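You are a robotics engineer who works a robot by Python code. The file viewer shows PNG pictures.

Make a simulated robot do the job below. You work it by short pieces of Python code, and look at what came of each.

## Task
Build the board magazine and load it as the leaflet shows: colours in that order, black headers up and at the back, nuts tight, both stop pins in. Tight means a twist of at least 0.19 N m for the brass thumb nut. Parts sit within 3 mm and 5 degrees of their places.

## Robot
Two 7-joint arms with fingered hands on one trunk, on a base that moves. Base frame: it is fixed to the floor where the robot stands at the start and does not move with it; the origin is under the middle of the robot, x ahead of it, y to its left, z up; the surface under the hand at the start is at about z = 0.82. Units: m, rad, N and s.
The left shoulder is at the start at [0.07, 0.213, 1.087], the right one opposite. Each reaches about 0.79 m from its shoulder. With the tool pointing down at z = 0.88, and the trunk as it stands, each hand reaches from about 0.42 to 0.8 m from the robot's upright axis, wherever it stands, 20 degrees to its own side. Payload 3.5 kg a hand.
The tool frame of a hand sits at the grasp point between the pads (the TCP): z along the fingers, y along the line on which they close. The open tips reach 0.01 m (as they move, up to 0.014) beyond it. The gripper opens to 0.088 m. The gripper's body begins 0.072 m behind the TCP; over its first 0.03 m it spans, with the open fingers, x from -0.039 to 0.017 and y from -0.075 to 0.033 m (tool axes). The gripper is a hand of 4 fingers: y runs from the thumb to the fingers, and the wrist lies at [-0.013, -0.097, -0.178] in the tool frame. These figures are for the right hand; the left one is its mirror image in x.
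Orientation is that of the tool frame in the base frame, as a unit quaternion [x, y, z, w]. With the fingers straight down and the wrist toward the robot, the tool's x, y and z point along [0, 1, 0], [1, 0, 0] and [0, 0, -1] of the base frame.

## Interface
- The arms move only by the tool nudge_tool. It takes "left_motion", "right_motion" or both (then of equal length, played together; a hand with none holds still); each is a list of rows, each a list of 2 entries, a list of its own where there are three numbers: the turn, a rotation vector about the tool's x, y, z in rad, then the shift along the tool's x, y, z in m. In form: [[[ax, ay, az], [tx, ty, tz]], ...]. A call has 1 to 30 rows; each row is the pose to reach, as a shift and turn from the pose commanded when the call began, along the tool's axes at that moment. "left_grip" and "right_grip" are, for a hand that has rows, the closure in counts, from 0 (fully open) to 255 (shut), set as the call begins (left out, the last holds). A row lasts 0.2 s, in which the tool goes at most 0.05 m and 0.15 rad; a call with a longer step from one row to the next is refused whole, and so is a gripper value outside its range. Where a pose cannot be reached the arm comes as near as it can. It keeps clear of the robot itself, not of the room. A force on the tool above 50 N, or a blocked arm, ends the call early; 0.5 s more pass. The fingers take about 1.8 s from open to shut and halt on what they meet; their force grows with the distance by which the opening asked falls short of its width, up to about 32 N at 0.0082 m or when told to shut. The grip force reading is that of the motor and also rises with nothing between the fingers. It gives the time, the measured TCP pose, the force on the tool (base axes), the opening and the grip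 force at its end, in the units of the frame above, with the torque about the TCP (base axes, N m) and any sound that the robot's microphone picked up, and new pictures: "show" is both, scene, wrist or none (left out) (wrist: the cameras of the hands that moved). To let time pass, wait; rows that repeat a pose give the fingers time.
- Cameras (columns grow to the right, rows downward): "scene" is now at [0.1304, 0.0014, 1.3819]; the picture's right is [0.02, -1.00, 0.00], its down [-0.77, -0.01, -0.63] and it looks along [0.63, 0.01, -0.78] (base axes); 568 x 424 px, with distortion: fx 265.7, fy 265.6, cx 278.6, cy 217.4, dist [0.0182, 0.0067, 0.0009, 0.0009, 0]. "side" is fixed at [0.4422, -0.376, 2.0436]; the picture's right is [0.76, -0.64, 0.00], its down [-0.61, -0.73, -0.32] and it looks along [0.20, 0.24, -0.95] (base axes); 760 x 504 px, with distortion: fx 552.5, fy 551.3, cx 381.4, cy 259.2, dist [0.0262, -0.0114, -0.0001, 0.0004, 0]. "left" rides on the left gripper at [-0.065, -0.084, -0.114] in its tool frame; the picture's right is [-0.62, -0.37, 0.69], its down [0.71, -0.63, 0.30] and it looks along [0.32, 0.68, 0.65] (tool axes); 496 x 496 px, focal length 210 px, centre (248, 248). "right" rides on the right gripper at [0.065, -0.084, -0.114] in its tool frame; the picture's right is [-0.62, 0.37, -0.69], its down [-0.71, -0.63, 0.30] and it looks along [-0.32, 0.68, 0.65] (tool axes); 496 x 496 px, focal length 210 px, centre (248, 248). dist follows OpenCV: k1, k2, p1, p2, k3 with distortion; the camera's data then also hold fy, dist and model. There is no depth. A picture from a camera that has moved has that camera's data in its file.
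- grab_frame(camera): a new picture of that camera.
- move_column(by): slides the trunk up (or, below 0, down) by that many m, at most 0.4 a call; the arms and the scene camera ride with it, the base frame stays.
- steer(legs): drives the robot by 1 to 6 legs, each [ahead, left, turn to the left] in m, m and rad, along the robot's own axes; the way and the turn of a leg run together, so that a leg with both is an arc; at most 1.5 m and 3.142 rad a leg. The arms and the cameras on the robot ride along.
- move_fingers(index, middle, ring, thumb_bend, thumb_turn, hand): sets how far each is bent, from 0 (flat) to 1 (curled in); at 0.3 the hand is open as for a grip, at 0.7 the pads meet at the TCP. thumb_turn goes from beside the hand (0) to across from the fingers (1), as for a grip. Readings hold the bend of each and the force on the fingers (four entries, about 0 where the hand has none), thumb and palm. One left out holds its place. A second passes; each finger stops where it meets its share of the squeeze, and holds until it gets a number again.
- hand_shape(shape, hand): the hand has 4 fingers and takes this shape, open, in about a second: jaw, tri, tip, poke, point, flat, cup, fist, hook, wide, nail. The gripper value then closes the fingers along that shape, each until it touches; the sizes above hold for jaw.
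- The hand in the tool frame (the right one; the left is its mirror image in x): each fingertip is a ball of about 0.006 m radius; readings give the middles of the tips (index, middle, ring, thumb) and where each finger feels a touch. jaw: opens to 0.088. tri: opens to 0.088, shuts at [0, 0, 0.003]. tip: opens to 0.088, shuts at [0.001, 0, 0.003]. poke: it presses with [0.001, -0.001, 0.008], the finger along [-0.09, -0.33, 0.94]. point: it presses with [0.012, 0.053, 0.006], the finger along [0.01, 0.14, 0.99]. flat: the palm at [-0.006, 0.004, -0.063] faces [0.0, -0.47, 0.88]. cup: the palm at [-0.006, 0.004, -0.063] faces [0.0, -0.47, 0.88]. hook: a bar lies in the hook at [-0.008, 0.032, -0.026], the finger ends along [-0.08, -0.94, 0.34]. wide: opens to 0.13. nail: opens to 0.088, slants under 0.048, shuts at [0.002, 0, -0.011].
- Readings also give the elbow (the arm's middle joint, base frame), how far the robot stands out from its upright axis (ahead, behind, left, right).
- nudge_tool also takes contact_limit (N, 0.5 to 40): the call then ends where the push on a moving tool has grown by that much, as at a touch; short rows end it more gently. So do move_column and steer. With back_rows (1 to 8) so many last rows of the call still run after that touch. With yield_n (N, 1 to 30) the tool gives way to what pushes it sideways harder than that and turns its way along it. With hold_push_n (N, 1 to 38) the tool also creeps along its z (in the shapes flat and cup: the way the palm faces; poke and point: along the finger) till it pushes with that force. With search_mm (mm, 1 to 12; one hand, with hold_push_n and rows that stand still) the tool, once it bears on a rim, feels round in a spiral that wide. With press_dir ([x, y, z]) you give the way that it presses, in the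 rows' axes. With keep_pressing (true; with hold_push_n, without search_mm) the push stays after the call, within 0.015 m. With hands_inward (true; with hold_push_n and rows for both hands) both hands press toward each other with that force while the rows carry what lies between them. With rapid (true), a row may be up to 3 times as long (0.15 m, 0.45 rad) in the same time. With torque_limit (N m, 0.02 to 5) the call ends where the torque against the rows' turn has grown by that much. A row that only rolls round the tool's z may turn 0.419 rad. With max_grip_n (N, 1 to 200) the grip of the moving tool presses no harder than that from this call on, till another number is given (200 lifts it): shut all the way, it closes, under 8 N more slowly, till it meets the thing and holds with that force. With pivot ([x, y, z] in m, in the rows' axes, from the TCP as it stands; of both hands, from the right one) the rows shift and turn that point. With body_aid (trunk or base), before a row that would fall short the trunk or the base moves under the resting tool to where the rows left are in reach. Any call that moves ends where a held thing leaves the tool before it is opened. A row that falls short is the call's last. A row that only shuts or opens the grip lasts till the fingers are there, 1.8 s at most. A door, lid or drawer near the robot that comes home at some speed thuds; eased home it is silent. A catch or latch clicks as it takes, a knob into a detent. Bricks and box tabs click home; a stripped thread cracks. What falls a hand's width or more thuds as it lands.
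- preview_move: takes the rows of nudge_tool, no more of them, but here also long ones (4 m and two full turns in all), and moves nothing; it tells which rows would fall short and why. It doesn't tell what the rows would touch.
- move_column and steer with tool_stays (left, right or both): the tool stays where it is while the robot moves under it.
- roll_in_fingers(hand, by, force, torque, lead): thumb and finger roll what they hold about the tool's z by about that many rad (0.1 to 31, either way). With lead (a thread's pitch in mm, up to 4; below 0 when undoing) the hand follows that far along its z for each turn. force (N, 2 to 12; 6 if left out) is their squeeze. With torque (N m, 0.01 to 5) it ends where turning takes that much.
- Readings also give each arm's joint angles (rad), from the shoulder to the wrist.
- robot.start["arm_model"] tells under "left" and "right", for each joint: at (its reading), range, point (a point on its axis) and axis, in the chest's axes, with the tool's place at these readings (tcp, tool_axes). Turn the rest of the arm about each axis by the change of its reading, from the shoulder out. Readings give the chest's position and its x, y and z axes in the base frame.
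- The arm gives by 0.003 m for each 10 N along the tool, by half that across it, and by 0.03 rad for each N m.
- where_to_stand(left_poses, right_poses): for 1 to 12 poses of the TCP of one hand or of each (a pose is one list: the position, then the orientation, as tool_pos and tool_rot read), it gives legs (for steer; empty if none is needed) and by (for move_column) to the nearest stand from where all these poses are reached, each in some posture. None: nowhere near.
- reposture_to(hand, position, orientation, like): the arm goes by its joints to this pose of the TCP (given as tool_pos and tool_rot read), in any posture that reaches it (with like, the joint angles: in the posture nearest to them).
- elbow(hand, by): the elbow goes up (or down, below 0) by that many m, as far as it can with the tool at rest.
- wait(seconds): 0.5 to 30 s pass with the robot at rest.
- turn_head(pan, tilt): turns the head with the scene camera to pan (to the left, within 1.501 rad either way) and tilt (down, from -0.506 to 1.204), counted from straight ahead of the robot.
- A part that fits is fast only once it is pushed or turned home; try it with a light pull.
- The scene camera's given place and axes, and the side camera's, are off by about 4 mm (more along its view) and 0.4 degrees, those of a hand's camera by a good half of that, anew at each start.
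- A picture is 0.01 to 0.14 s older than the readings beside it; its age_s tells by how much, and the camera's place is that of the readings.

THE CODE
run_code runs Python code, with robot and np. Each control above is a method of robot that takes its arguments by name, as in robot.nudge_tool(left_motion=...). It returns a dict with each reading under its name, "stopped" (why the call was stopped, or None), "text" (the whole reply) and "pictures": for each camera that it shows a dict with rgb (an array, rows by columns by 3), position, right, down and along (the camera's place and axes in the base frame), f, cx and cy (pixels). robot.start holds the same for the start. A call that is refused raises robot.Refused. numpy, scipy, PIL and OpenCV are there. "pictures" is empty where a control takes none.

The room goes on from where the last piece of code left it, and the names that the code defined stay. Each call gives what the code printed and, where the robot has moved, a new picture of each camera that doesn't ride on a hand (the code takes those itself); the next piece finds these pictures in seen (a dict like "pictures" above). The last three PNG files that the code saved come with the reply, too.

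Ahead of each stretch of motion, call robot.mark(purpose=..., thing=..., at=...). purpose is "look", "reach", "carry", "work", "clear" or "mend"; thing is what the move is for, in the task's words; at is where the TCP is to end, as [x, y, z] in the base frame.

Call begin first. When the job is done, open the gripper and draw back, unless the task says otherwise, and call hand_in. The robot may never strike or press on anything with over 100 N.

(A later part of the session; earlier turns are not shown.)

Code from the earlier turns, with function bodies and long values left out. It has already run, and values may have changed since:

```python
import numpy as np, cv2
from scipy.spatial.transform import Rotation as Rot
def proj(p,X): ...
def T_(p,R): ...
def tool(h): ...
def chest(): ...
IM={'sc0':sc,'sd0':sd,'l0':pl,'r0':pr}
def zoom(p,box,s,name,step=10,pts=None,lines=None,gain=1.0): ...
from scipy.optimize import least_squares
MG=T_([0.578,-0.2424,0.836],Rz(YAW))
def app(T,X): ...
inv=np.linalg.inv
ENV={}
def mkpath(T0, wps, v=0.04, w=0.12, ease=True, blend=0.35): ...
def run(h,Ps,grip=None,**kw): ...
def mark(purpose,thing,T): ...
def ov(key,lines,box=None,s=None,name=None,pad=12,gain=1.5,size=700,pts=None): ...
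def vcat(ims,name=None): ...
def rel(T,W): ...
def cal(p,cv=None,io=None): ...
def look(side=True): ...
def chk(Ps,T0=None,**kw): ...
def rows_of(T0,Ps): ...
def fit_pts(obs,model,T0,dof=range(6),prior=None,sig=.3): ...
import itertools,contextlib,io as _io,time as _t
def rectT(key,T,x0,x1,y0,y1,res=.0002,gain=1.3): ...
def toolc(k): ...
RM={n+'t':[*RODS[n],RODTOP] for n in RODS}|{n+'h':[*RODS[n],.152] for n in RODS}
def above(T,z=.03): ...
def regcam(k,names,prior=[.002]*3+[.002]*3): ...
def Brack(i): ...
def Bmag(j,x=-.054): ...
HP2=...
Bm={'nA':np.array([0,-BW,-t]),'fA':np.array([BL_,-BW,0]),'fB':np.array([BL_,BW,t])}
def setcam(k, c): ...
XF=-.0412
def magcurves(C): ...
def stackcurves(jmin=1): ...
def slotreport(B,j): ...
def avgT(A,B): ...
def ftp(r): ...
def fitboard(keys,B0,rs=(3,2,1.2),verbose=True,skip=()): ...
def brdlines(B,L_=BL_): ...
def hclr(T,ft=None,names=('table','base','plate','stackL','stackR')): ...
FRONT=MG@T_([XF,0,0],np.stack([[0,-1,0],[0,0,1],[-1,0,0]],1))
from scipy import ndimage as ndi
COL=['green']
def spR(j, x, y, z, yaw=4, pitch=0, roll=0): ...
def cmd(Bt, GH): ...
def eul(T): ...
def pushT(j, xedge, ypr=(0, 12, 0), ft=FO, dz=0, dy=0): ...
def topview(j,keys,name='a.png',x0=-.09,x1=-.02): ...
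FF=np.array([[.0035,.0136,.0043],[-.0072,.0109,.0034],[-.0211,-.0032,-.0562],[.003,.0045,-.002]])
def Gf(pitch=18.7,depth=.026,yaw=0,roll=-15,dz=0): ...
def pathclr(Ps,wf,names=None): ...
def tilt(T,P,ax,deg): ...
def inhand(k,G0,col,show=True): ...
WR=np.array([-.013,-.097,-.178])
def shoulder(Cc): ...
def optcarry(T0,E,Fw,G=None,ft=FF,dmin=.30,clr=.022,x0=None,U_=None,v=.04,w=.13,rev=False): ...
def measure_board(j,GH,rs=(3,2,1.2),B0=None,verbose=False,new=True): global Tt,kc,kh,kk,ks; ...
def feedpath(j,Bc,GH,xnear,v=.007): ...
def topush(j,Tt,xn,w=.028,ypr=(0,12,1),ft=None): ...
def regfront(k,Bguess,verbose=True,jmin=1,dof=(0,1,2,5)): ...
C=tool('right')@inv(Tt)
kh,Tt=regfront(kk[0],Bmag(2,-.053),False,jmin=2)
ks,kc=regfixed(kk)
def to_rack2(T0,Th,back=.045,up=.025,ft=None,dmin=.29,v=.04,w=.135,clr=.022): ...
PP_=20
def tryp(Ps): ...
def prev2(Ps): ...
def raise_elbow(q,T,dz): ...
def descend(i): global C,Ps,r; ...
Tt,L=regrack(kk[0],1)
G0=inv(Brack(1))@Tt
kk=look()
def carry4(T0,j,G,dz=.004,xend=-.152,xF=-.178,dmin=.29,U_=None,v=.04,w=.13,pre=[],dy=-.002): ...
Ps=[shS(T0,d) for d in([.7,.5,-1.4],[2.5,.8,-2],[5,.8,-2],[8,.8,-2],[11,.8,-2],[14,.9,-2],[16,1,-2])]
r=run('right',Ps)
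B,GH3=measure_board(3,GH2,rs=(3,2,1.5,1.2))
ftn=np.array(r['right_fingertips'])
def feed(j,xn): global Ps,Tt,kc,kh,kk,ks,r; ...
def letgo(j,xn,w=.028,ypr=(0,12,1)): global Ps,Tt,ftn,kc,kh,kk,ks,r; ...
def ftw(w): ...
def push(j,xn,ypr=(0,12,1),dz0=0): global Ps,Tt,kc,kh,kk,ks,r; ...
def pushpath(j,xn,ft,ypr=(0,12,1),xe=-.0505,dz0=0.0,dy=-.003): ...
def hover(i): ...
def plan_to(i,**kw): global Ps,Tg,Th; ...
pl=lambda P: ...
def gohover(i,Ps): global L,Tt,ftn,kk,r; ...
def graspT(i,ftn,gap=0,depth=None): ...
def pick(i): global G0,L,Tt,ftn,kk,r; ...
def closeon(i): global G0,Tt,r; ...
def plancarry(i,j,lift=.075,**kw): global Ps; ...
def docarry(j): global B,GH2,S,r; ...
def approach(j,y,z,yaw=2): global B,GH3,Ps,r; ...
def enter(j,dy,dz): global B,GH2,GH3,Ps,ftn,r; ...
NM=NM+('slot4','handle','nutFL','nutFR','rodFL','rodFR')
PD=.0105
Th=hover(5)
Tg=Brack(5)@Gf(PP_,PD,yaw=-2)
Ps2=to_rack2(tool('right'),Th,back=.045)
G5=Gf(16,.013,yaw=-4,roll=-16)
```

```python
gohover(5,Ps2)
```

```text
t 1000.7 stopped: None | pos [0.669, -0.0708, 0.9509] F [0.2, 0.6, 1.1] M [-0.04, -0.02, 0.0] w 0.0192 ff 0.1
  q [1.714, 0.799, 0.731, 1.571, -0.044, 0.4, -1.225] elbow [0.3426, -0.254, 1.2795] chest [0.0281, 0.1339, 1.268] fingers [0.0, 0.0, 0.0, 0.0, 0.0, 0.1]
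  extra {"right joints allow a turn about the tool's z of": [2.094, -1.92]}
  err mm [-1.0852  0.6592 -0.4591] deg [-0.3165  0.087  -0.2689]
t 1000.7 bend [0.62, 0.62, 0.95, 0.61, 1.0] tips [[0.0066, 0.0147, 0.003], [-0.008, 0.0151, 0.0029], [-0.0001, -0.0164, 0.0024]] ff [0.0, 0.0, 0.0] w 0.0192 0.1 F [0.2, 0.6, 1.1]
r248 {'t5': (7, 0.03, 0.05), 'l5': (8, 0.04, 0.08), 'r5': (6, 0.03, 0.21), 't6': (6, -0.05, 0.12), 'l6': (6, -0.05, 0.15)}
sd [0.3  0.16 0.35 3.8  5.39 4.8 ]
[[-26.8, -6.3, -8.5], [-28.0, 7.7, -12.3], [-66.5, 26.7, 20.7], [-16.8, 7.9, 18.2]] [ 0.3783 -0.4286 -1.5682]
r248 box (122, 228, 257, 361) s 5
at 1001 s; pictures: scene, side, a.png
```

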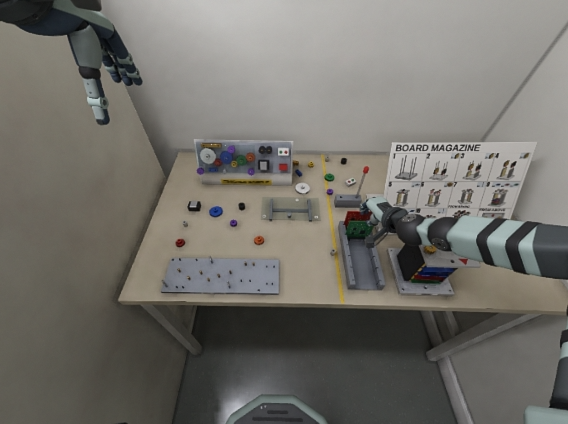

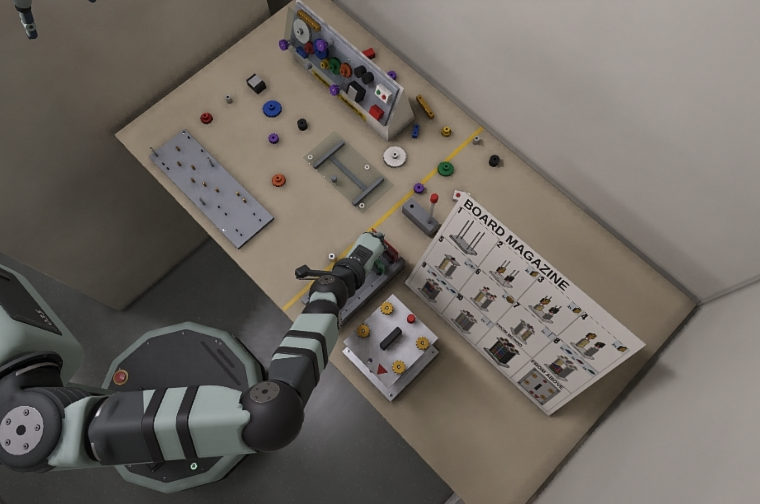

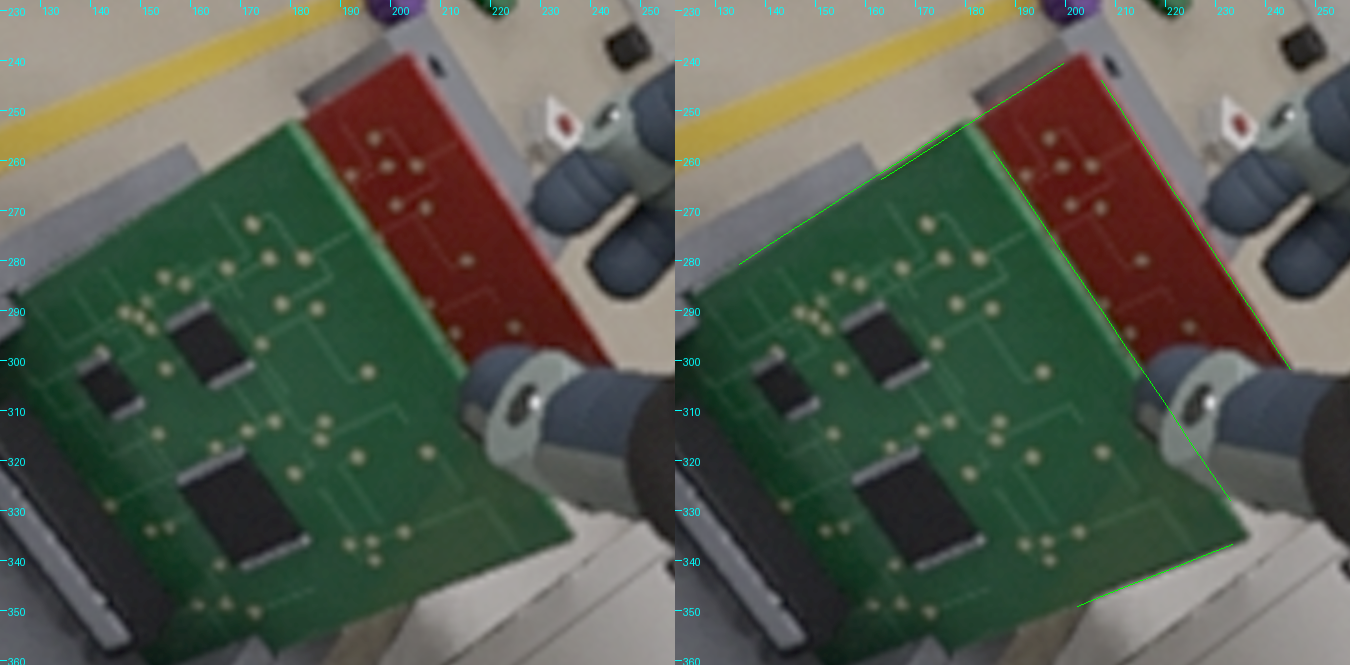

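```python
def graspT(i,ftn,gap=0,depth=None):
    depth=PD if depth is None else depth; ft=(ftn+ftw(.018))/2
    G=Gf(PP_,depth,yaw=-2); X=app(G,ft); G=G.copy(); G[0,3]+=depth-X[:2,0].mean(); G[2,3]+=-.0068-gap-X[0,2]; return Brack(i)@G
def descend(i):
    global C,Ps,r
    C=tool('right')@inv(Tt); W=mkpath(Tt,[graspT(i,ftn,.003,.001),graspT(i,ftn,0.0002)],v=.011,w=.05); Ps=[C@T for T in W]
    for T in W: print((app(inv(Brack(i))@T,ftn[[0,3]])*1000).round(1).tolist())
    mark('reach',COL[0]+' board',Ps[-1]); r=run('right',Ps); ftp(r); print(r.get('right_touch'))
descend(5)
if np.linalg.norm(r['right_wrist_force'])<2.5 and max(r['right_finger forces'])<2: closeon(5); plancarry(5,5,xend=-.153)
```

```text
[[-22.1, -6.3, -8.7], [-12.1, 7.9, 18.0]]
[[-13.2, -6.2, -9.0], [-3.3, 8.0, 17.7]]
[[-2.7, -6.1, -9.0], [7.0, 8.1, 17.8]]
[[6.1, -6.1, -7.9], [15.8, 8.1, 18.9]]
[[10.7, -6.1, -6.8], [20.3, 8.1, 20.0]]
t 1002.1 stopped: None | pos [0.6694, -0.0728, 0.9128] F [-0.9, -0.6, -0.8] M [0.02, 0.0, 0.0] w 0.0192 ff 0.0
  q [1.62, 0.75, 0.716, 1.478, -0.11, 0.38, -1.216] elbow [0.353, -0.2416, 1.2576] chest [0.0279, 0.134, 1.268] fingers [0.1, 0.0, 0.1, 0.0, 0.1, 0.0]
  extra {"right joints allow a turn about the tool's z of": [2.443, -1.745]}
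  err mm [ 2.8333 -1.5516 -0.8119] deg [-0.1908  0.1516 -0.1847]
t 1002.1 bend [0.62, 0.62, 0.95, 0.61, 1.0] tips [[0.0066, 0.0147, 0.003], [-0.008, 0.0151, 0.0029], [-0.0001, -0.0164, 0.0024]] ff [0.1, 0.0, 0.1] w 0.0192 0.0 F [-0.9, -0.6, -0.8]
None
t 1003.3 bend [0.63, 0.67, 0.95, 0.74, 1.0] tips [[0.005, 0.0131, 0.0036], [-0.01, 0.0086, 0.0034], [0.0023, 0.002, -0.0009]] ff [2.0, 2.8, 4.8] w 0.0002 4.7 F [0.2, -0.3, 0.3]
[[0.0054, 0.0091, 0.0036], [-0.0086, 0.0057, 0.003], None, [0.0012, 0.0062, 0.0013]]
[[11.7, -4.1, -6.0], [12.2, 11.5, -5.4], [-29.4, 27.3, 21.5], [11.1, 1.4, 5.0]] [ -2.   20.  -14.1]
r249 box (118, 214, 289, 367) s 3
cost 0.0484 [[0.514, -0.09, 0.987, 0.01, -0.022, -0.017], [0.46, -0.143, 0.944, -0.006, -0.007, -0.013], [0.422, -0.217, 0.929, 0.049, 0.034, 0.08]]
31 0.1359590058002793
81 rows; ik err 0.0002; margin 0.17; q [1.7  1.75 0.92 2.3  0.61 0.73 1.62] elbow [ 0.105 -0.369  1.247] 
   [(0.011, 'stackL*', 'held', 80), (0.011, 'stackR*', 'held', 80), (0.015, 'rack*', 'held', 0), (0.018, 'rodFR*', 'held', 80), (0.019, 'rodFL*', 'held', 80), (0.021, 'plate*', 'held', 75)]
every row is in reach
[(15.9, 'brd6', 0, 13), (17.5, 'plate', 13, 16), (36.7, 'nutFL', 12, 16), (51.8, 'nutBL', 2, 27), (59.3, 'stackL', 15, 4), (63.3, 'slot4', 16, 3)]
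at 1003 s; pictures: scene, side, a.png
```

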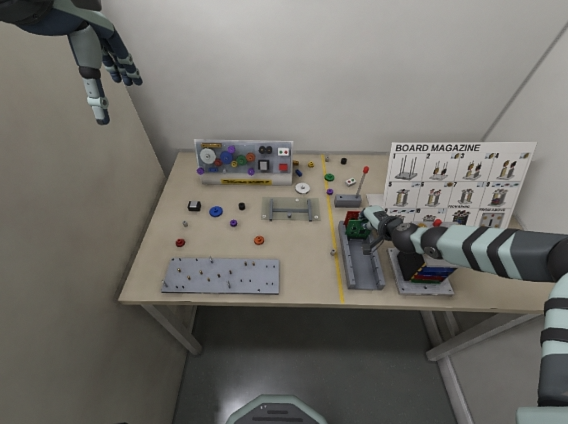

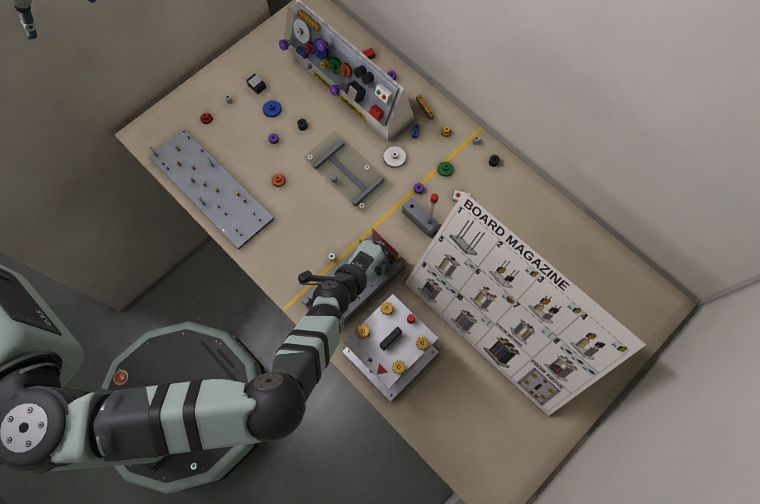

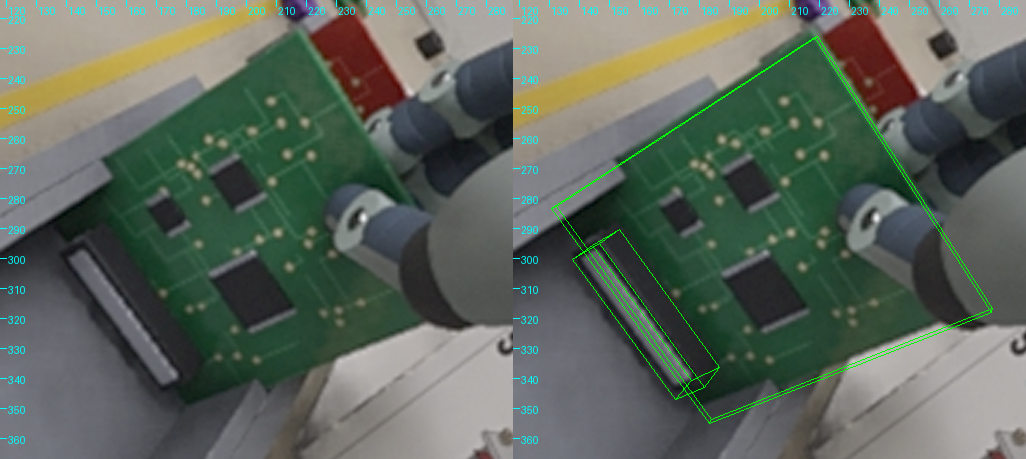

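```python
plancarry(5,5,xend=-.153,dmin=.272,xF=-.172)
print([round(float(np.linalg.norm(app(T,WR)-shoulder(chest()))),3) for T in Ps]); print([T[:3,3].round(3).tolist() for T in Ps[::3]])
```

```text
cost 0.0241 [[0.543, -0.091, 0.979, -0.01, -0.006, -0.015], [0.456, -0.126, 0.956, -0.004, -0.011, -0.006], [0.412, -0.183, 0.934, 0.005, 0.003, 0.013]]
29 0.13661559860169206
75 rows; ik err 0.0001; margin 0.01; q [1.62 1.74 0.99 2.3  0.6  0.73 1.63] elbow [ 0.108 -0.37   1.251] 
   [(0.011, 'stackL*', 'held', 74), (0.011, 'stackR*', 'held', 74), (0.015, 'rack*', 'held', 0), (0.018, 'rodFR*', 'held', 74), (0.019, 'rodFL*', 'held', 74), (0.02, 'plate*', 'held', 70)]
every row is in reach
[(15.9, 'brd6', 0, 13), (22.6, 'plate', 12, 31), (33.5, 'nutFL', 11, 31), (51.7, 'nutBL', 8, 31), (76.4, 'stackL', 16, 3), (82.8, 'slot4', 17, 3)]
[0.473, 0.47, 0.465, 0.458, 0.448, 0.421, 0.393, 0.367, 0.343, 0.323, 0.31, 0.301, 0.293, 0.285, 0.279, 0.275, 0.274, 0.273, 0.272, 0.272, 0.272, 0.272, 0.272, 0.272, 0.272, 0.273, 0.275, 0.281, 0.292]
[[0.669, -0.073, 0.916], [0.669, -0.073, 0.952], [0.619, -0.08, 0.984], [0.544, -0.092, 0.978], [0.495, -0.11, 0.966], [0.454, -0.131, 0.954], [0.431, -0.159, 0.943], [0.413, -0.188, 0.936], [0.415, -0.22, 0.946], [0.424, -0.25, 0.956]]
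at 1003 s; pictures: scene, side
```

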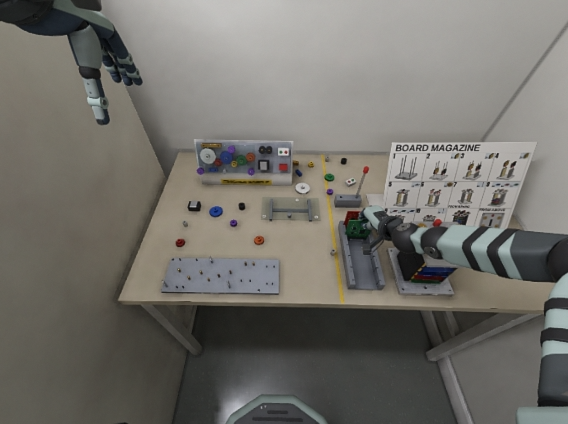

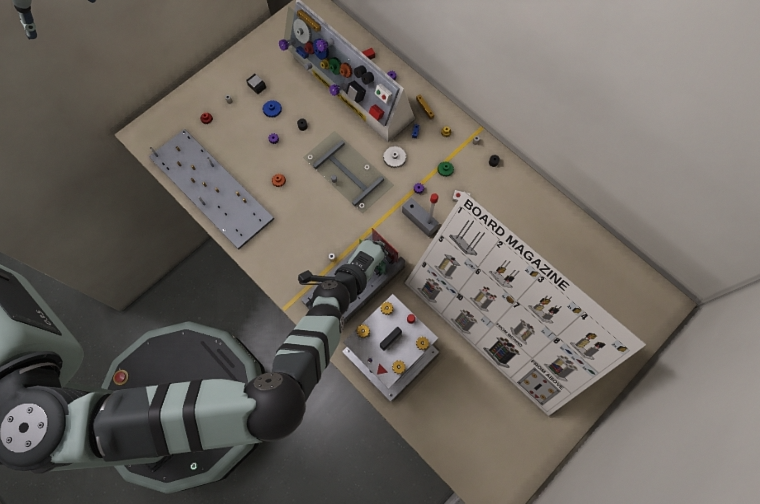

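```python
plancarry(5,5,xend=-.153,dmin=.281,xF=-.172)
txt=robot.preview_move(right_motion=rows_of(tool('right'),Ps))['text'] if len(Ps)<=30 else ''
if 'every row is in reach' in txt: docarry(5)
```

```text
cost 0.026 [[0.551, -0.085, 0.979, -0.002, -0.002, -0.007], [0.461, -0.123, 0.954, 0.004, -0.008, 0.002], [0.414, -0.195, 0.933, 0.021, 0.011, 0.038]]
29 0.13778268502067817
75 rows; ik err 0.0002; margin 0.16; q [1.61 1.74 1.   2.3  0.59 0.73 1.63] elbow [ 0.108 -0.37   1.251] 
   [(0.011, 'stackL*', 'held', 74), (0.011, 'stackR*', 'held', 74), (0.015, 'rack*', 'held', 0), (0.018, 'rodFR*', 'held', 74), (0.019, 'rodFL*', 'held', 74), (0.02, 'plate*', 'held', 70)]
every row is in reach
[(15.9, 'brd6', 0, 13), (21.1, 'plate', 12, 31), (31.6, 'nutFL', 11, 31), (51.8, 'nutBL', 2, 27), (71.1, 'stackL', 16, 3), (75.7, 'slot4', 17, 3)]
t 1009.6 stopped: None | pos [0.4391, -0.254, 0.9537] F [0.4, -0.1, -0.8] M [-0.01, -0.01, -0.01] w 0.0002 ff 8.9
  q [1.616, 1.745, 0.984, 2.292, 0.565, 0.723, 1.599] elbow [0.1037, -0.3679, 1.2505] chest [0.0279, 0.1341, 1.2685] fingers [5.2, 4.1, 0.0, 0.0, 8.8, 0.0]
  extra {'right_touch': [[0.0066, 0.0109, 0.0033], [-0.0078, 0.005, 0.0034], None, [0.0013, 0.0078, 0.0004]], "right joints allow a turn about the tool's z of": [2.618, -0.349]}
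  err mm [ 1.4243 -1.3473 -1.4828] deg [ 0.1032 -0.3346  0.2118]
t 1009.6 bend [0.62, 0.67, 0.95, 0.77, 1.0] tips [[0.0054, 0.0138, 0.0041], [-0.01, 0.0086, 0.0034], [0.0031, 0.0037, -0.001]] ff [5.2, 4.1, 8.8] w 0.0002 8.9 F [0.4, -0.1, -0.8]
[[0.0066, 0.0109, 0.0033], [-0.0078, 0.005, 0.0034], None, [0.0013, 0.0078, 0.0004]]
far L [-54.6  34.3  10.8] far R [-54.1 -44.8  -0.8] near L [-154.6   33.6   11.2] near R [-154.1  -45.6   -0.4] roll,pitch,yaw deg [8.3  0.26 0.4 ]
far L [-56.3  36.1  13.2] far R [-55.4 -43.5   5.3] near L [-156.2   35.2   11.4] near R [-155.4  -44.4    3.5] roll,pitch,yaw deg [ 5.68 -1.01  0.56]
far L [-53.9  36.1  11.7] far R [-52.3 -43.5   4. ] near L [-153.5   35.     3.7] near R [-152.   -44.7   -3.9] roll,pitch,yaw deg [ 5.51 -4.51  0.87]
change in hand: pos mm [ 0.09  1.34 -0.48] rot deg [-2.71 -2.98  0.51]
[ -4.7  22.1 -19.4] [[14.4, -2.8, -9.6], [14.8, 13.5, -10.0], [-25.4, 32.2, 17.1], [13.4, 3.1, 0.3]]
at 1010 s; pictures: scene, side, a.png
```

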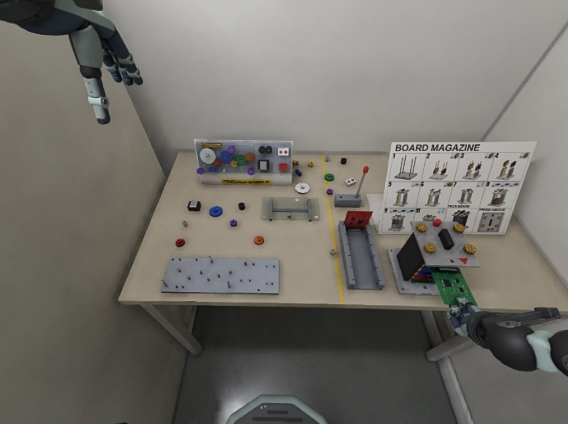

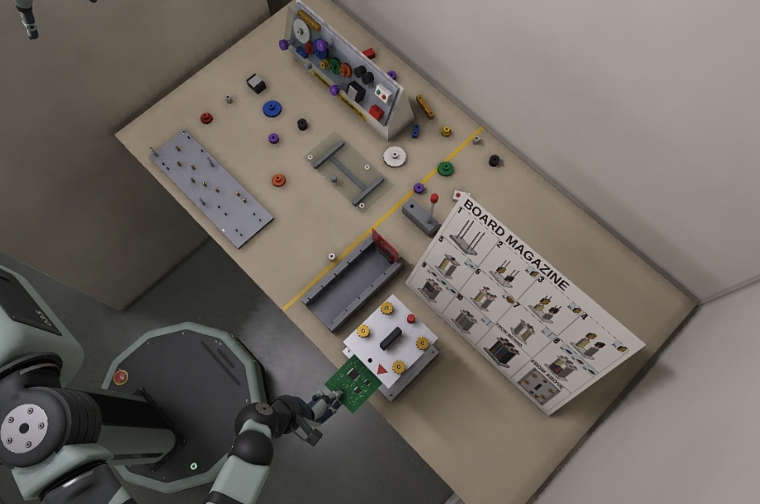

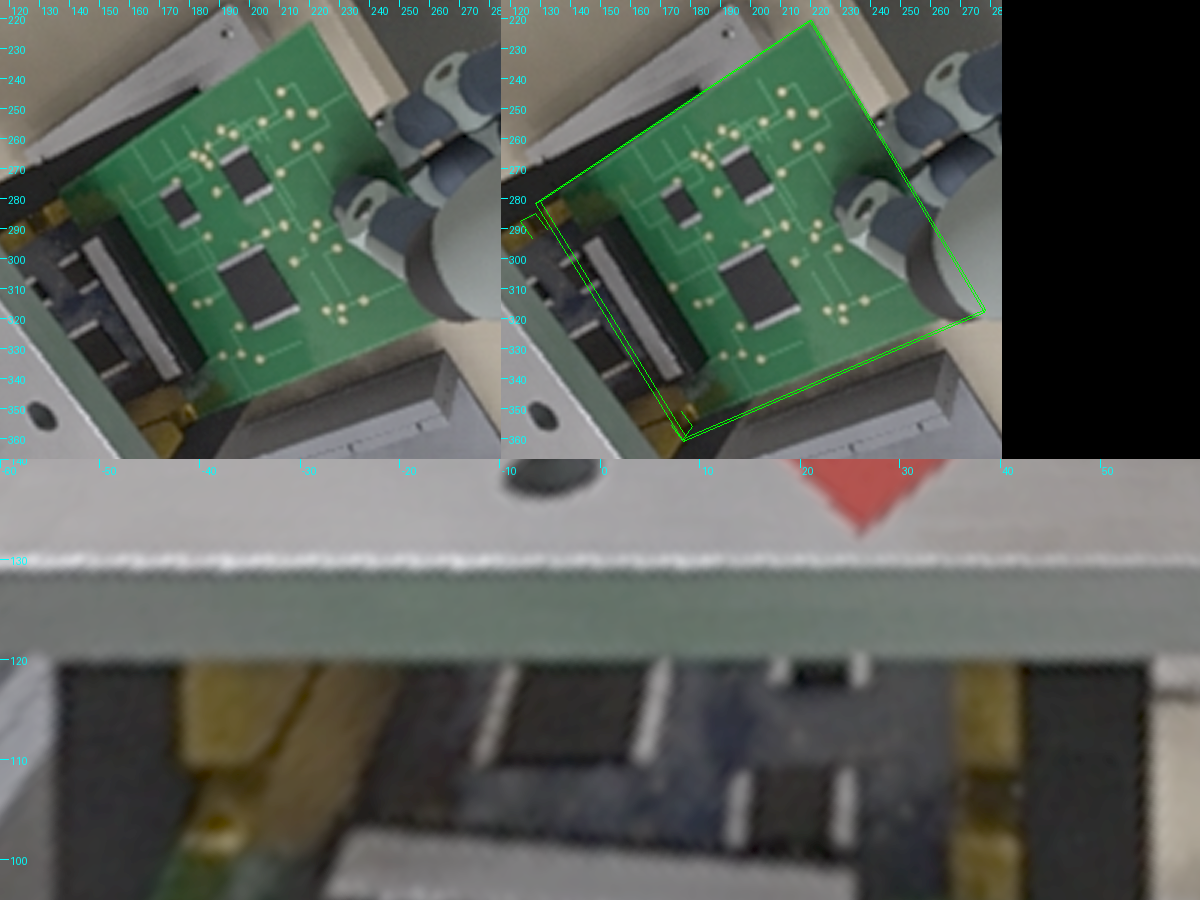

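```python
Bg=B
c=cal(IM[kh]); al=magcurves(c['position']); al.update(stackcurves(1))
pts=np.vstack([app(MG,X) for X,D in al.values() if len(X)])
z=zoom(IM[kh],(0,190,300,490),4,None,gain=1.5,pts=proj(c,pts)); z.save('a.png'); print(app(inv(MG),c['position']),(Tt[:3,3]-tool('right')[:3,3])*1000)
```

```text
[-0.2147 -0.0371  0.2441] [ 0.0828  1.7535 -2.2693]
at 1010 s; pictures: a.png
```

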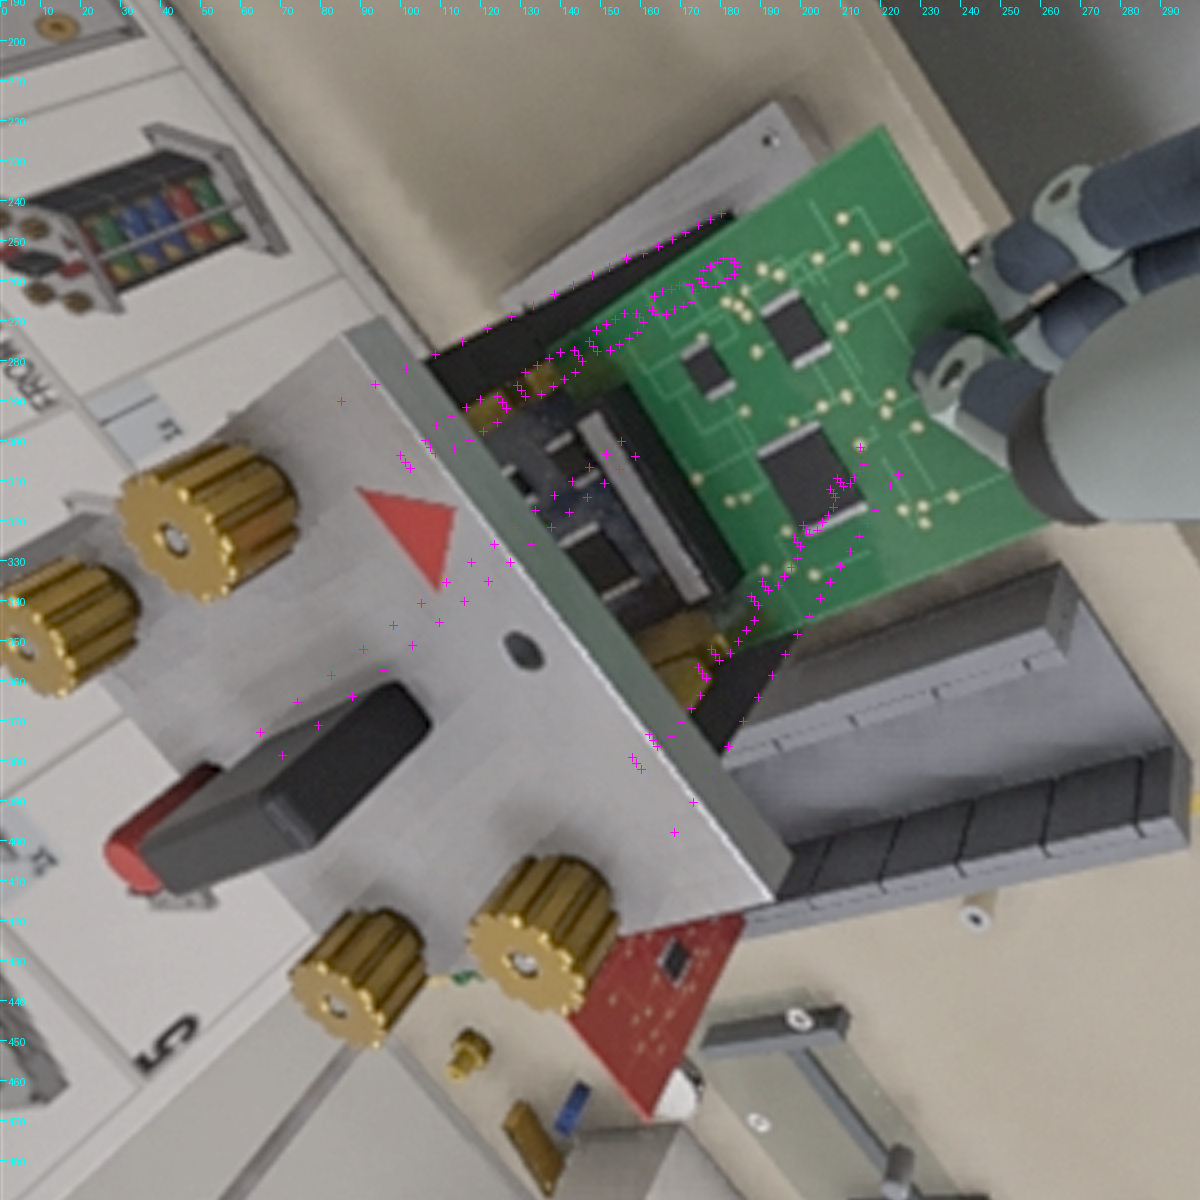

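```python
print(RM); print(ENV['plate'][1],app(inv(MG),inv(ENV['plate'][0])[:3,3]))
c1,D=regcam(kk[0],['FLn','FRn','BLn','F','sFR'],[.003]*3+[.003]*3); k1=setcam(kk[0],c1); T1=D@toolc(kk[0]); print((T1[:3,3]-tool('right')[:3,3])*1000)
Fp=MG@T_([-.0728,0,0],np.eye(3))@inv(MG@T_([XF,0,0],np.eye(3)))@FRONT
a=rectT(k1,Fp,-.08,.08,.135,.16,res=.00013,gain=1.5); b=rectT(k1,FRONT,-.08,.08,.085,.125,res=.00013,gain=1.7); vcat([a,b],'a.png')
```

```text
{'FLt': [-0.032, 0.048, np.float64(0.1670683088731405)], 'BLt': [0.032, 0.048, np.float64(0.1670683088731405)], 'FRt': [-0.032, -0.048, np.float64(0.1670683088731405)], 'BRt': [0.032, -0.048, np.float64(0.1670683088731405)], 'FLh': [-0.032, 0.048, 0.152], 'BLh': [0.032, 0.048, 0.152], 'FRh': [-0.032, -0.048, 0.152], 'BRh': [0.032, -0.048, 0.152], 'F': [-0.0605, 0, 0.152], 'B': [0.0505, 0, 0.152], 'FLn': [-0.032, 0.048, np.float64(0.1664683088731405)], 'BLn': [0.032, 0.048, np.float64(0.1664683088731405)], 'FRn': [-0.032, -0.048, np.float64(0.1664683088731405)], 'BRn': [0.032, -0.048, np.float64(0.1664683088731405)], 'T0': [np.float64(-0.0695), np.float64(-0.0275), np.float64(0.152)], 'T1': [np.float64(-0.0517), np.float64(-0.0157), np.float64(0.152)], 'T2': [np.float64(-0.0517), np.float64(-0.0395), np.float64(0.152)], 'bF': [-0.0605, 0, 0], 'sFL': [np.float64(-0.06758862728732001), np.float64(0.06547005782598803), np.float64(0.00048553726308075973)], 'sFR': [np.float64(-0.06789444437438591), np.float64(-0.06622376760663778), np.float64(0.0001359926576255388)], 'sBR': [np.float64(0.06227135189191402), np.float64(-0.06602319588088756), np.float64(0.0001492505945933642)], 'sBL': [np.float64(0.06219609034704865), np.float64(0.06550858347763097), np.float64(0.0002262317304507766)]}
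[0.0677 0.0622 0.004 ] [-0.0051  0.      0.148 ]
res px {'r250FLn': (0.3, -0.1), 'r250FRn': (0.0, 0.1), 'r250BLn': (-0.2, -0.1), 'r250F': (-0.3, 0.1), 'r250sFR': (0.3, -0.0)} sd [0.42 0.15 0.2  1.79 2.37 2.53]
pos mm [ 0.25 -0.31  0.35] rot deg [-0.01 -0.13  0.1 ]
[-0.3497  1.6804 -0.5151]
at 1010 s; pictures: a.png
```

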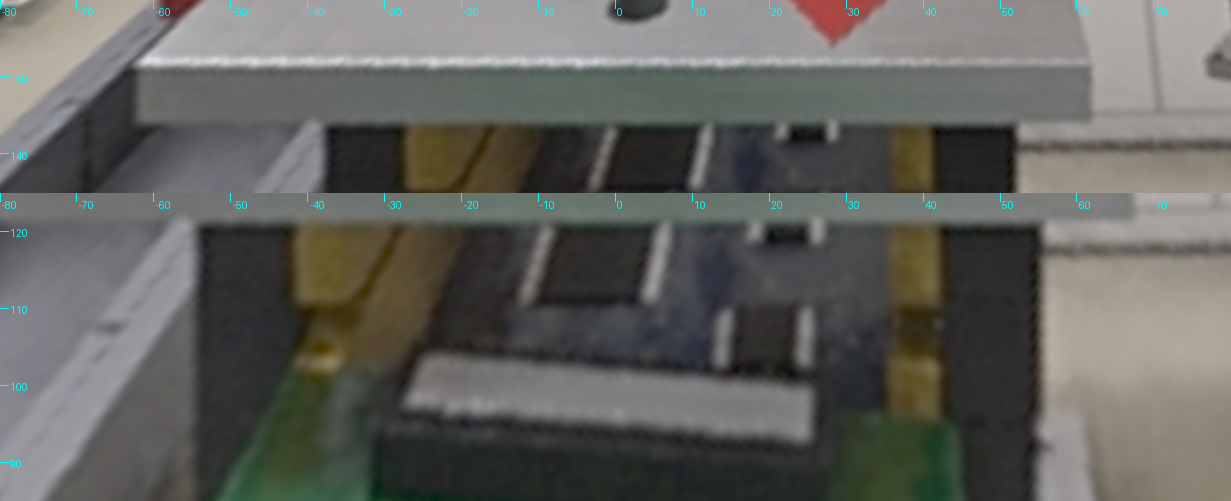

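```python
def dots(k,Bg,Xb,rad=2.0):
    c=cal(IM[k]); g=IM[k]['rgb'].astype(float); g=g[...,0]+g[...,1]+g[...,2]; d=ndi.gaussian_filter(g,1.0)-ndi.gaussian_filter(g,2.6); U=proj(c,app(Bg,Xb)); o=[]
    gx,gy=np.meshgrid(np.arange(-rad,rad+.01,.1),np.arange(-rad,rad+.01,.1))
    for i,u in enumerate(U):
        if cv2.pointPolygonTest(HP2,(float(u[0]),float(u[1])),True)>-4: continue
        v=ndi.map_coordinates(d,[u[1]+gy,u[0]+gx],order=3,prefilter=True) if False else cv2.remap(d.astype(np.float32),(u[0]+gx).astype(np.float32),(u[1]+gy).astype(np.float32),cv2.INTER_LANCZOS4)
        a=np.unravel_index(v.argmax(),v.shape)
        if v.max()>18 and 0<a[0]<len(gx)-1 and 0<a[1]<len(gx)-1:
            w=np.clip(v-.6*v.max(),0,None); o.append((i,u[0]+(w*gx).sum()/w.sum(),u[1]+(w*gy).sum()/w.sum()))
    return np.array(o)
# dot places from the red board's well fitted picture in front of slot 2
kr='r222'; Br=toolc(kr)@inv(inhand(kr,Gf(21.4,.0125,yaw=-2.3,roll=-16),'red',show=False))
cr=cal(IM[kr]); g=IM[kr]['rgb'].astype(float).sum(2); d=ndi.gaussian_filter(g,1.0)-ndi.gaussian_filter(g,2.6); mx=(d==ndi.maximum_filter(d,5))&(d>22); vv,uu=np.nonzero(mx)
def onboard(c,Bg,U):
    ry=(U[:,0:1]-c['cx'])/c['f']*c['right']+(U[:,1:2]-c['cy'])/c['f']*c['down']+c['along']; o=app(inv(Bg),c['position']); ry=ry@Bg[:3,:3]; return o+ry*((.0008-o[2])/ry[:,2:3])
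X=onboard(cr,Br,np.c_[uu,vv].astype(float)); ok=(X[:,0]>.003)&(X[:,0]<.08)&(abs(X[:,1])<.037); X=X[ok]
dd=np.linalg.norm(X[:,None]-X[None],axis=2)+np.eye(len(X)); 
o=dots(kr,Br,X); X=onboard(cr,Br,o[:,1:]); rgbv=np.array([IM[kr]['rgb'][int(round(b)),int(round(a))] for a,b in o[:,1:]]).astype(float); X=X[(rgbv[:,0]-rgbv[:,2]>18)]
DOTS=X; print(len(DOTS)); zoom(IM[kr],(120,210,290,365),5,'b.png',pts=proj(cr,app(Br,DOTS)))
def dotfit(k,B0,verbose=True):
    c=cal(IM[k]); Bg=B0
    for rad in(3,2,1.5):
        o=dots(k,Bg,DOTS,rad); I=o[:,0].astype(int); Bs=Bg
        mk=lambda x:Bs@T_(x[:3],Rot.from_rotvec(x[3:]).as_matrix())
        s=least_squares(lambda x:((proj(c,app(mk(x),DOTS[I]))-o[:,1:])/.2).ravel(),np.zeros(6),loss='cauchy',x_scale=.001); Bg=mk(s.x)
    if verbose: print('dots',len(I),'median res px',np.median(np.abs(s.fun))*.2)
    return Bg
Bi=fit_pts({(k1,'nA'):np.array([220,221.3]),(k1,'fA'):np.array([136.3,276.3]),(k1,'fB'):np.array([183.8,352.5])},Bm,T1@inv(G0),prior=[.002,.003,.003,.3,.2,.2],sig=.5); slotreport(Bi,5)
Bd=dotfit(k1,Bi); slotreport(Bd,5); Be=fitboard([k1],Bd,(2,1.2,1.2),True); slotreport(Be,5)
ov(k1,brdlines(Bd)[:6],name='a.png',size=700,pts=app(Bd,DOTS))
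```

```text
tool in board [ -2.2  21.4 -15.3] [[12.4, -3.0, -6.0], [12.6, 13.2, -5.1], [-28.3, 29.4, 22.6], [11.2, 2.1, 4.3]]
27
res px {'r250cnA': (0.1, -0.1), 'r250cfA': (0.2, 0.8), 'r250cfB': (-0.4, -0.4)} sd [ 1.4   0.44  3.7  12.44 26.65  9.01]
far L [-54.3  35.8   3.5] far R [-54.3 -44.   -2.3] near L [-154.2   35.4    8.6] near R [-154.2  -44.4    2.8] roll,pitch,yaw deg [4.15 2.94 0.11]
dots 27 median res px 0.07726140759297095
far L [-53.7  36.1   3.3] far R [-53.  -43.6  -4. ] near L [-153.6   35.     6.3] near R [-152.9  -44.7   -0.9] roll,pitch,yaw deg [5.18 1.77 0.58]
r250c {'near': (7, -0.07, 0.07), 'sideA': (16, -0.06, 0.12), 'sideB': (12, 0.38, 0.38), 'farA': (1, -1.06, 1.06), 'farB': (2, 0.19, 0.19), 'hN': (16, 0.06, 0.06), 'hL': (4, -0.06, 0.06), 'hR': (3, 0.06, 0.19)}
sd [0.23 0.26 0.47 6.73 4.22 3.49]
far L [-54.5  35.7   4.3] far R [-53.9 -43.9  -3.7] near L [-154.4   34.5    8.3] near R [-153.8  -45.     0.3] roll,pitch,yaw deg [5.72 2.29 0.54]
r250c box (124, 208, 288, 364) s 4
at 1010 s; pictures: b.png, a.png
```

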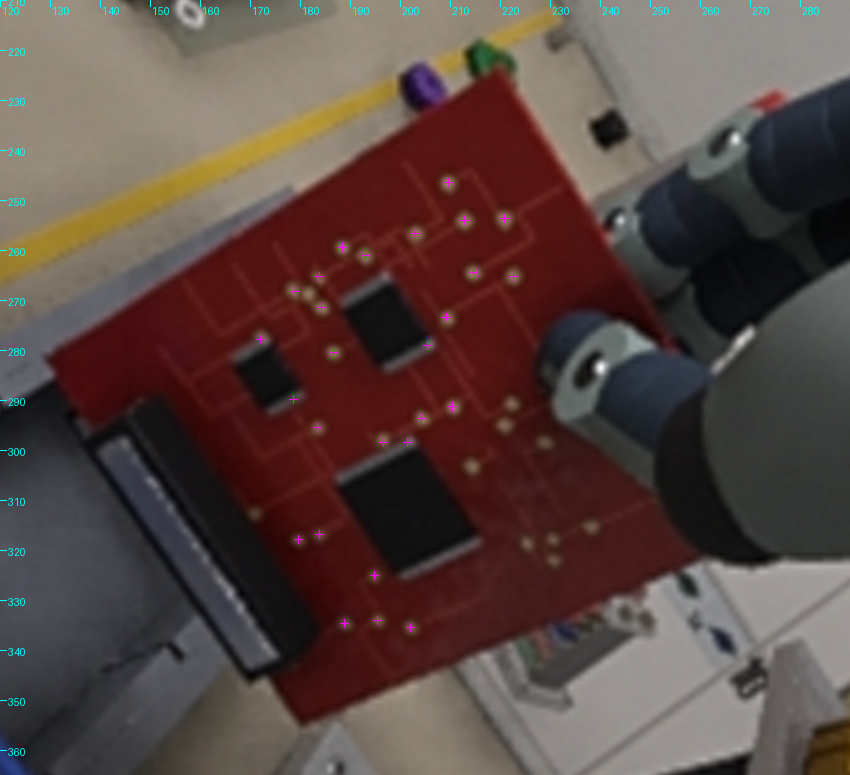

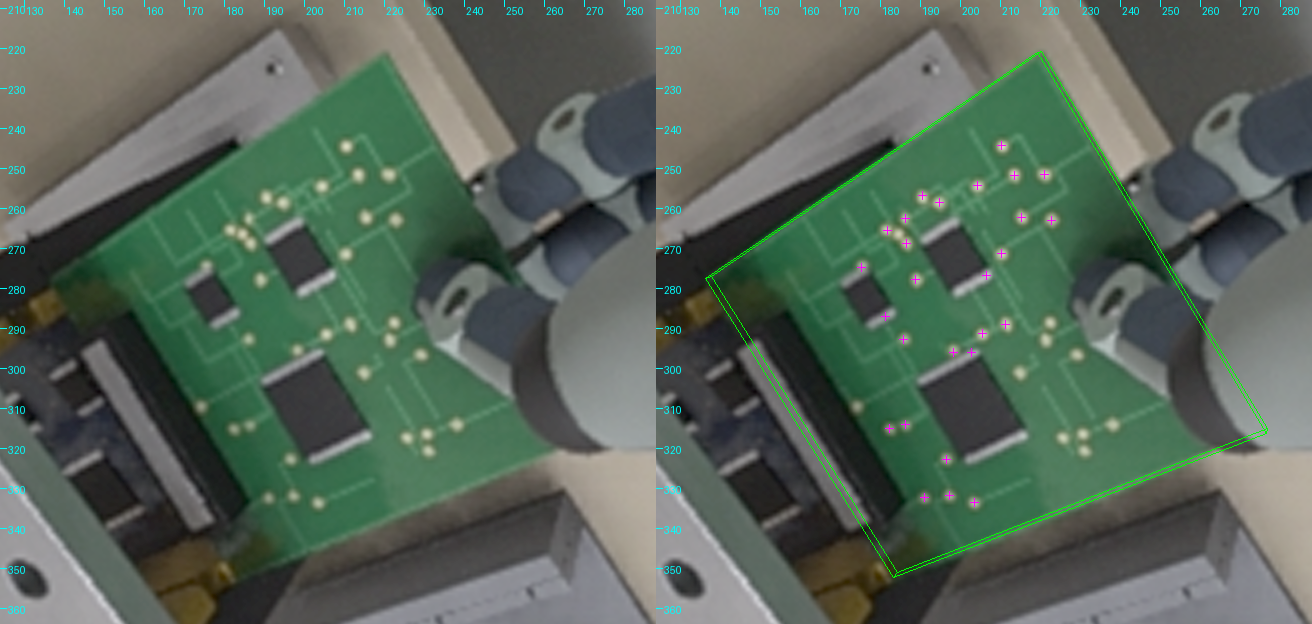

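```python
Tt=T1; B=avgT(Bd,Be); GH2=inv(B)@Tt; print(eul(MG@GH2),(app(GH2,np.array(r['right_fingertips']))*1000).round(1).tolist())
def regtop(k,names=('FLn','FRn','BLn','F','sFR'),quiet=False):
    c=cal(IM[k]); nm=[]
    for n in names:
        u=proj(c,app(MG,RM[n]))[0]
        if 8<u[0]<488 and 8<u[1]<488: nm.append(n)
    c1,D=regcam(k,nm,[.003]*3+[.003]*3); return setcam(k,c1),D@toolc(k)
def mtop(j,GH,names=('FLn','FRn','BLn','F','sFR'),edges=True):
    global kk,kh,Tt,ks,kc
    kk=look(); kh,Tt=regtop(kk[0],names); Bd=dotfit(kh,Tt@inv(GH)); slotreport(Bd,j); B=Bd
    if edges: Be=fitboard([kh],Bd,(2,1.2,1.2),False); slotreport(Be,j); B=avgT(Bd,Be)
    G=inv(B)@Tt; print('change in hand:',end=' '); rel(inv(G),inv(GH)); z=.012+.024*(j-1)
    with contextlib.redirect_stdout(_io.StringIO()): a=ov(kh,brdlines(B)[:6],pad=12,size=600,pts=app(B,DOTS))
    vcat([a,rectT(kh,FRONT,-.06,.06,z-.032,z+.014,res=.0001,gain=1.7)],'a.png'); return B,G
Ps=mkpath(tool('right'),[cmd(spR(5,-44.3,-40.3,-.7,2,1,0),GH2)],v=.003,w=.028); mark('carry','green board',Ps[-1]); r=run('right',Ps); ftp(r)
B,GH3=mtop(5,GH2)
```

```text
[ -4.2  17.5 -19.5] [[14.0, -2.2, -6.5], [14.4, 14.1, -6.8], [-28.0, 32.6, 17.0], [12.2, 3.7, 3.3]]
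t 1010.9 stopped: None | pos [0.4466, -0.2521, 0.9508] F [0.1, 0.0, -0.3] M [0.01, 0.04, -0.04] w 0.0002 ff 8.8
  q [1.6, 1.684, 0.946, 2.286, 0.499, 0.831, 1.543] elbow [0.1193, -0.3665, 1.2517] chest [0.0264, 0.1335, 1.268] fingers [5.3, 4.1, 0.0, 0.0, 8.9, 0.0]
  extra {'right_touch': [[0.0069, 0.0113, 0.003], [-0.0085, 0.0046, 0.0035], None, [0.0006, 0.0081, -0.0005]], "right joints allow a turn about the tool's z of": [2.618, -0.349]}
  err mm [-0.0736 -0.7988 -0.0207] deg [ 0.2541  0.4023 -0.459 ]
t 1010.9 bend [0.62, 0.67, 0.95, 0.77, 1.0] tips [[0.0054, 0.0138, 0.0041], [-0.01, 0.0086, 0.0034], [0.0031, 0.0037, -0.001]] ff [5.3, 4.1, 8.9] w 0.0002 8.8 F [0.1, 0.0, -0.3]
res px {'r251FLn': (0.2, -0.2), 'r251FRn': (-0.0, 0.0), 'r251BLn': (-0.1, 0.0), 'r251F': (-0.3, 0.1), 'r251sFR': (0.5, 0.1)} sd [0.42 0.13 0.19 1.89 2.28 2.27]
pos mm [-0.77 -1.12  0.99] rot deg [-0.08 -0.08  0.05]
dots 27 median res px 0.08557994279232162
far L [-47.5  38.7  -0.8] far R [-44.9 -41.2  -0.7] near L [-147.5   35.5    1.2] near R [-144.9  -44.5    1.2] roll,pitch,yaw deg [-0.03  1.12  1.85]
far L [-47.8  38.4  -0.6] far R [-45.1 -41.6  -0.8] near L [-147.7   35.1    1. ] near R [-145.1  -44.9    0.8] roll,pitch,yaw deg [0.1  0.93 1.89]
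change in hand: pos mm [ 0.3  -0.13 -0.95] rot deg [-0.27 -0.34  0.12]
at 1011 s; pictures: scene, side, a.png
```

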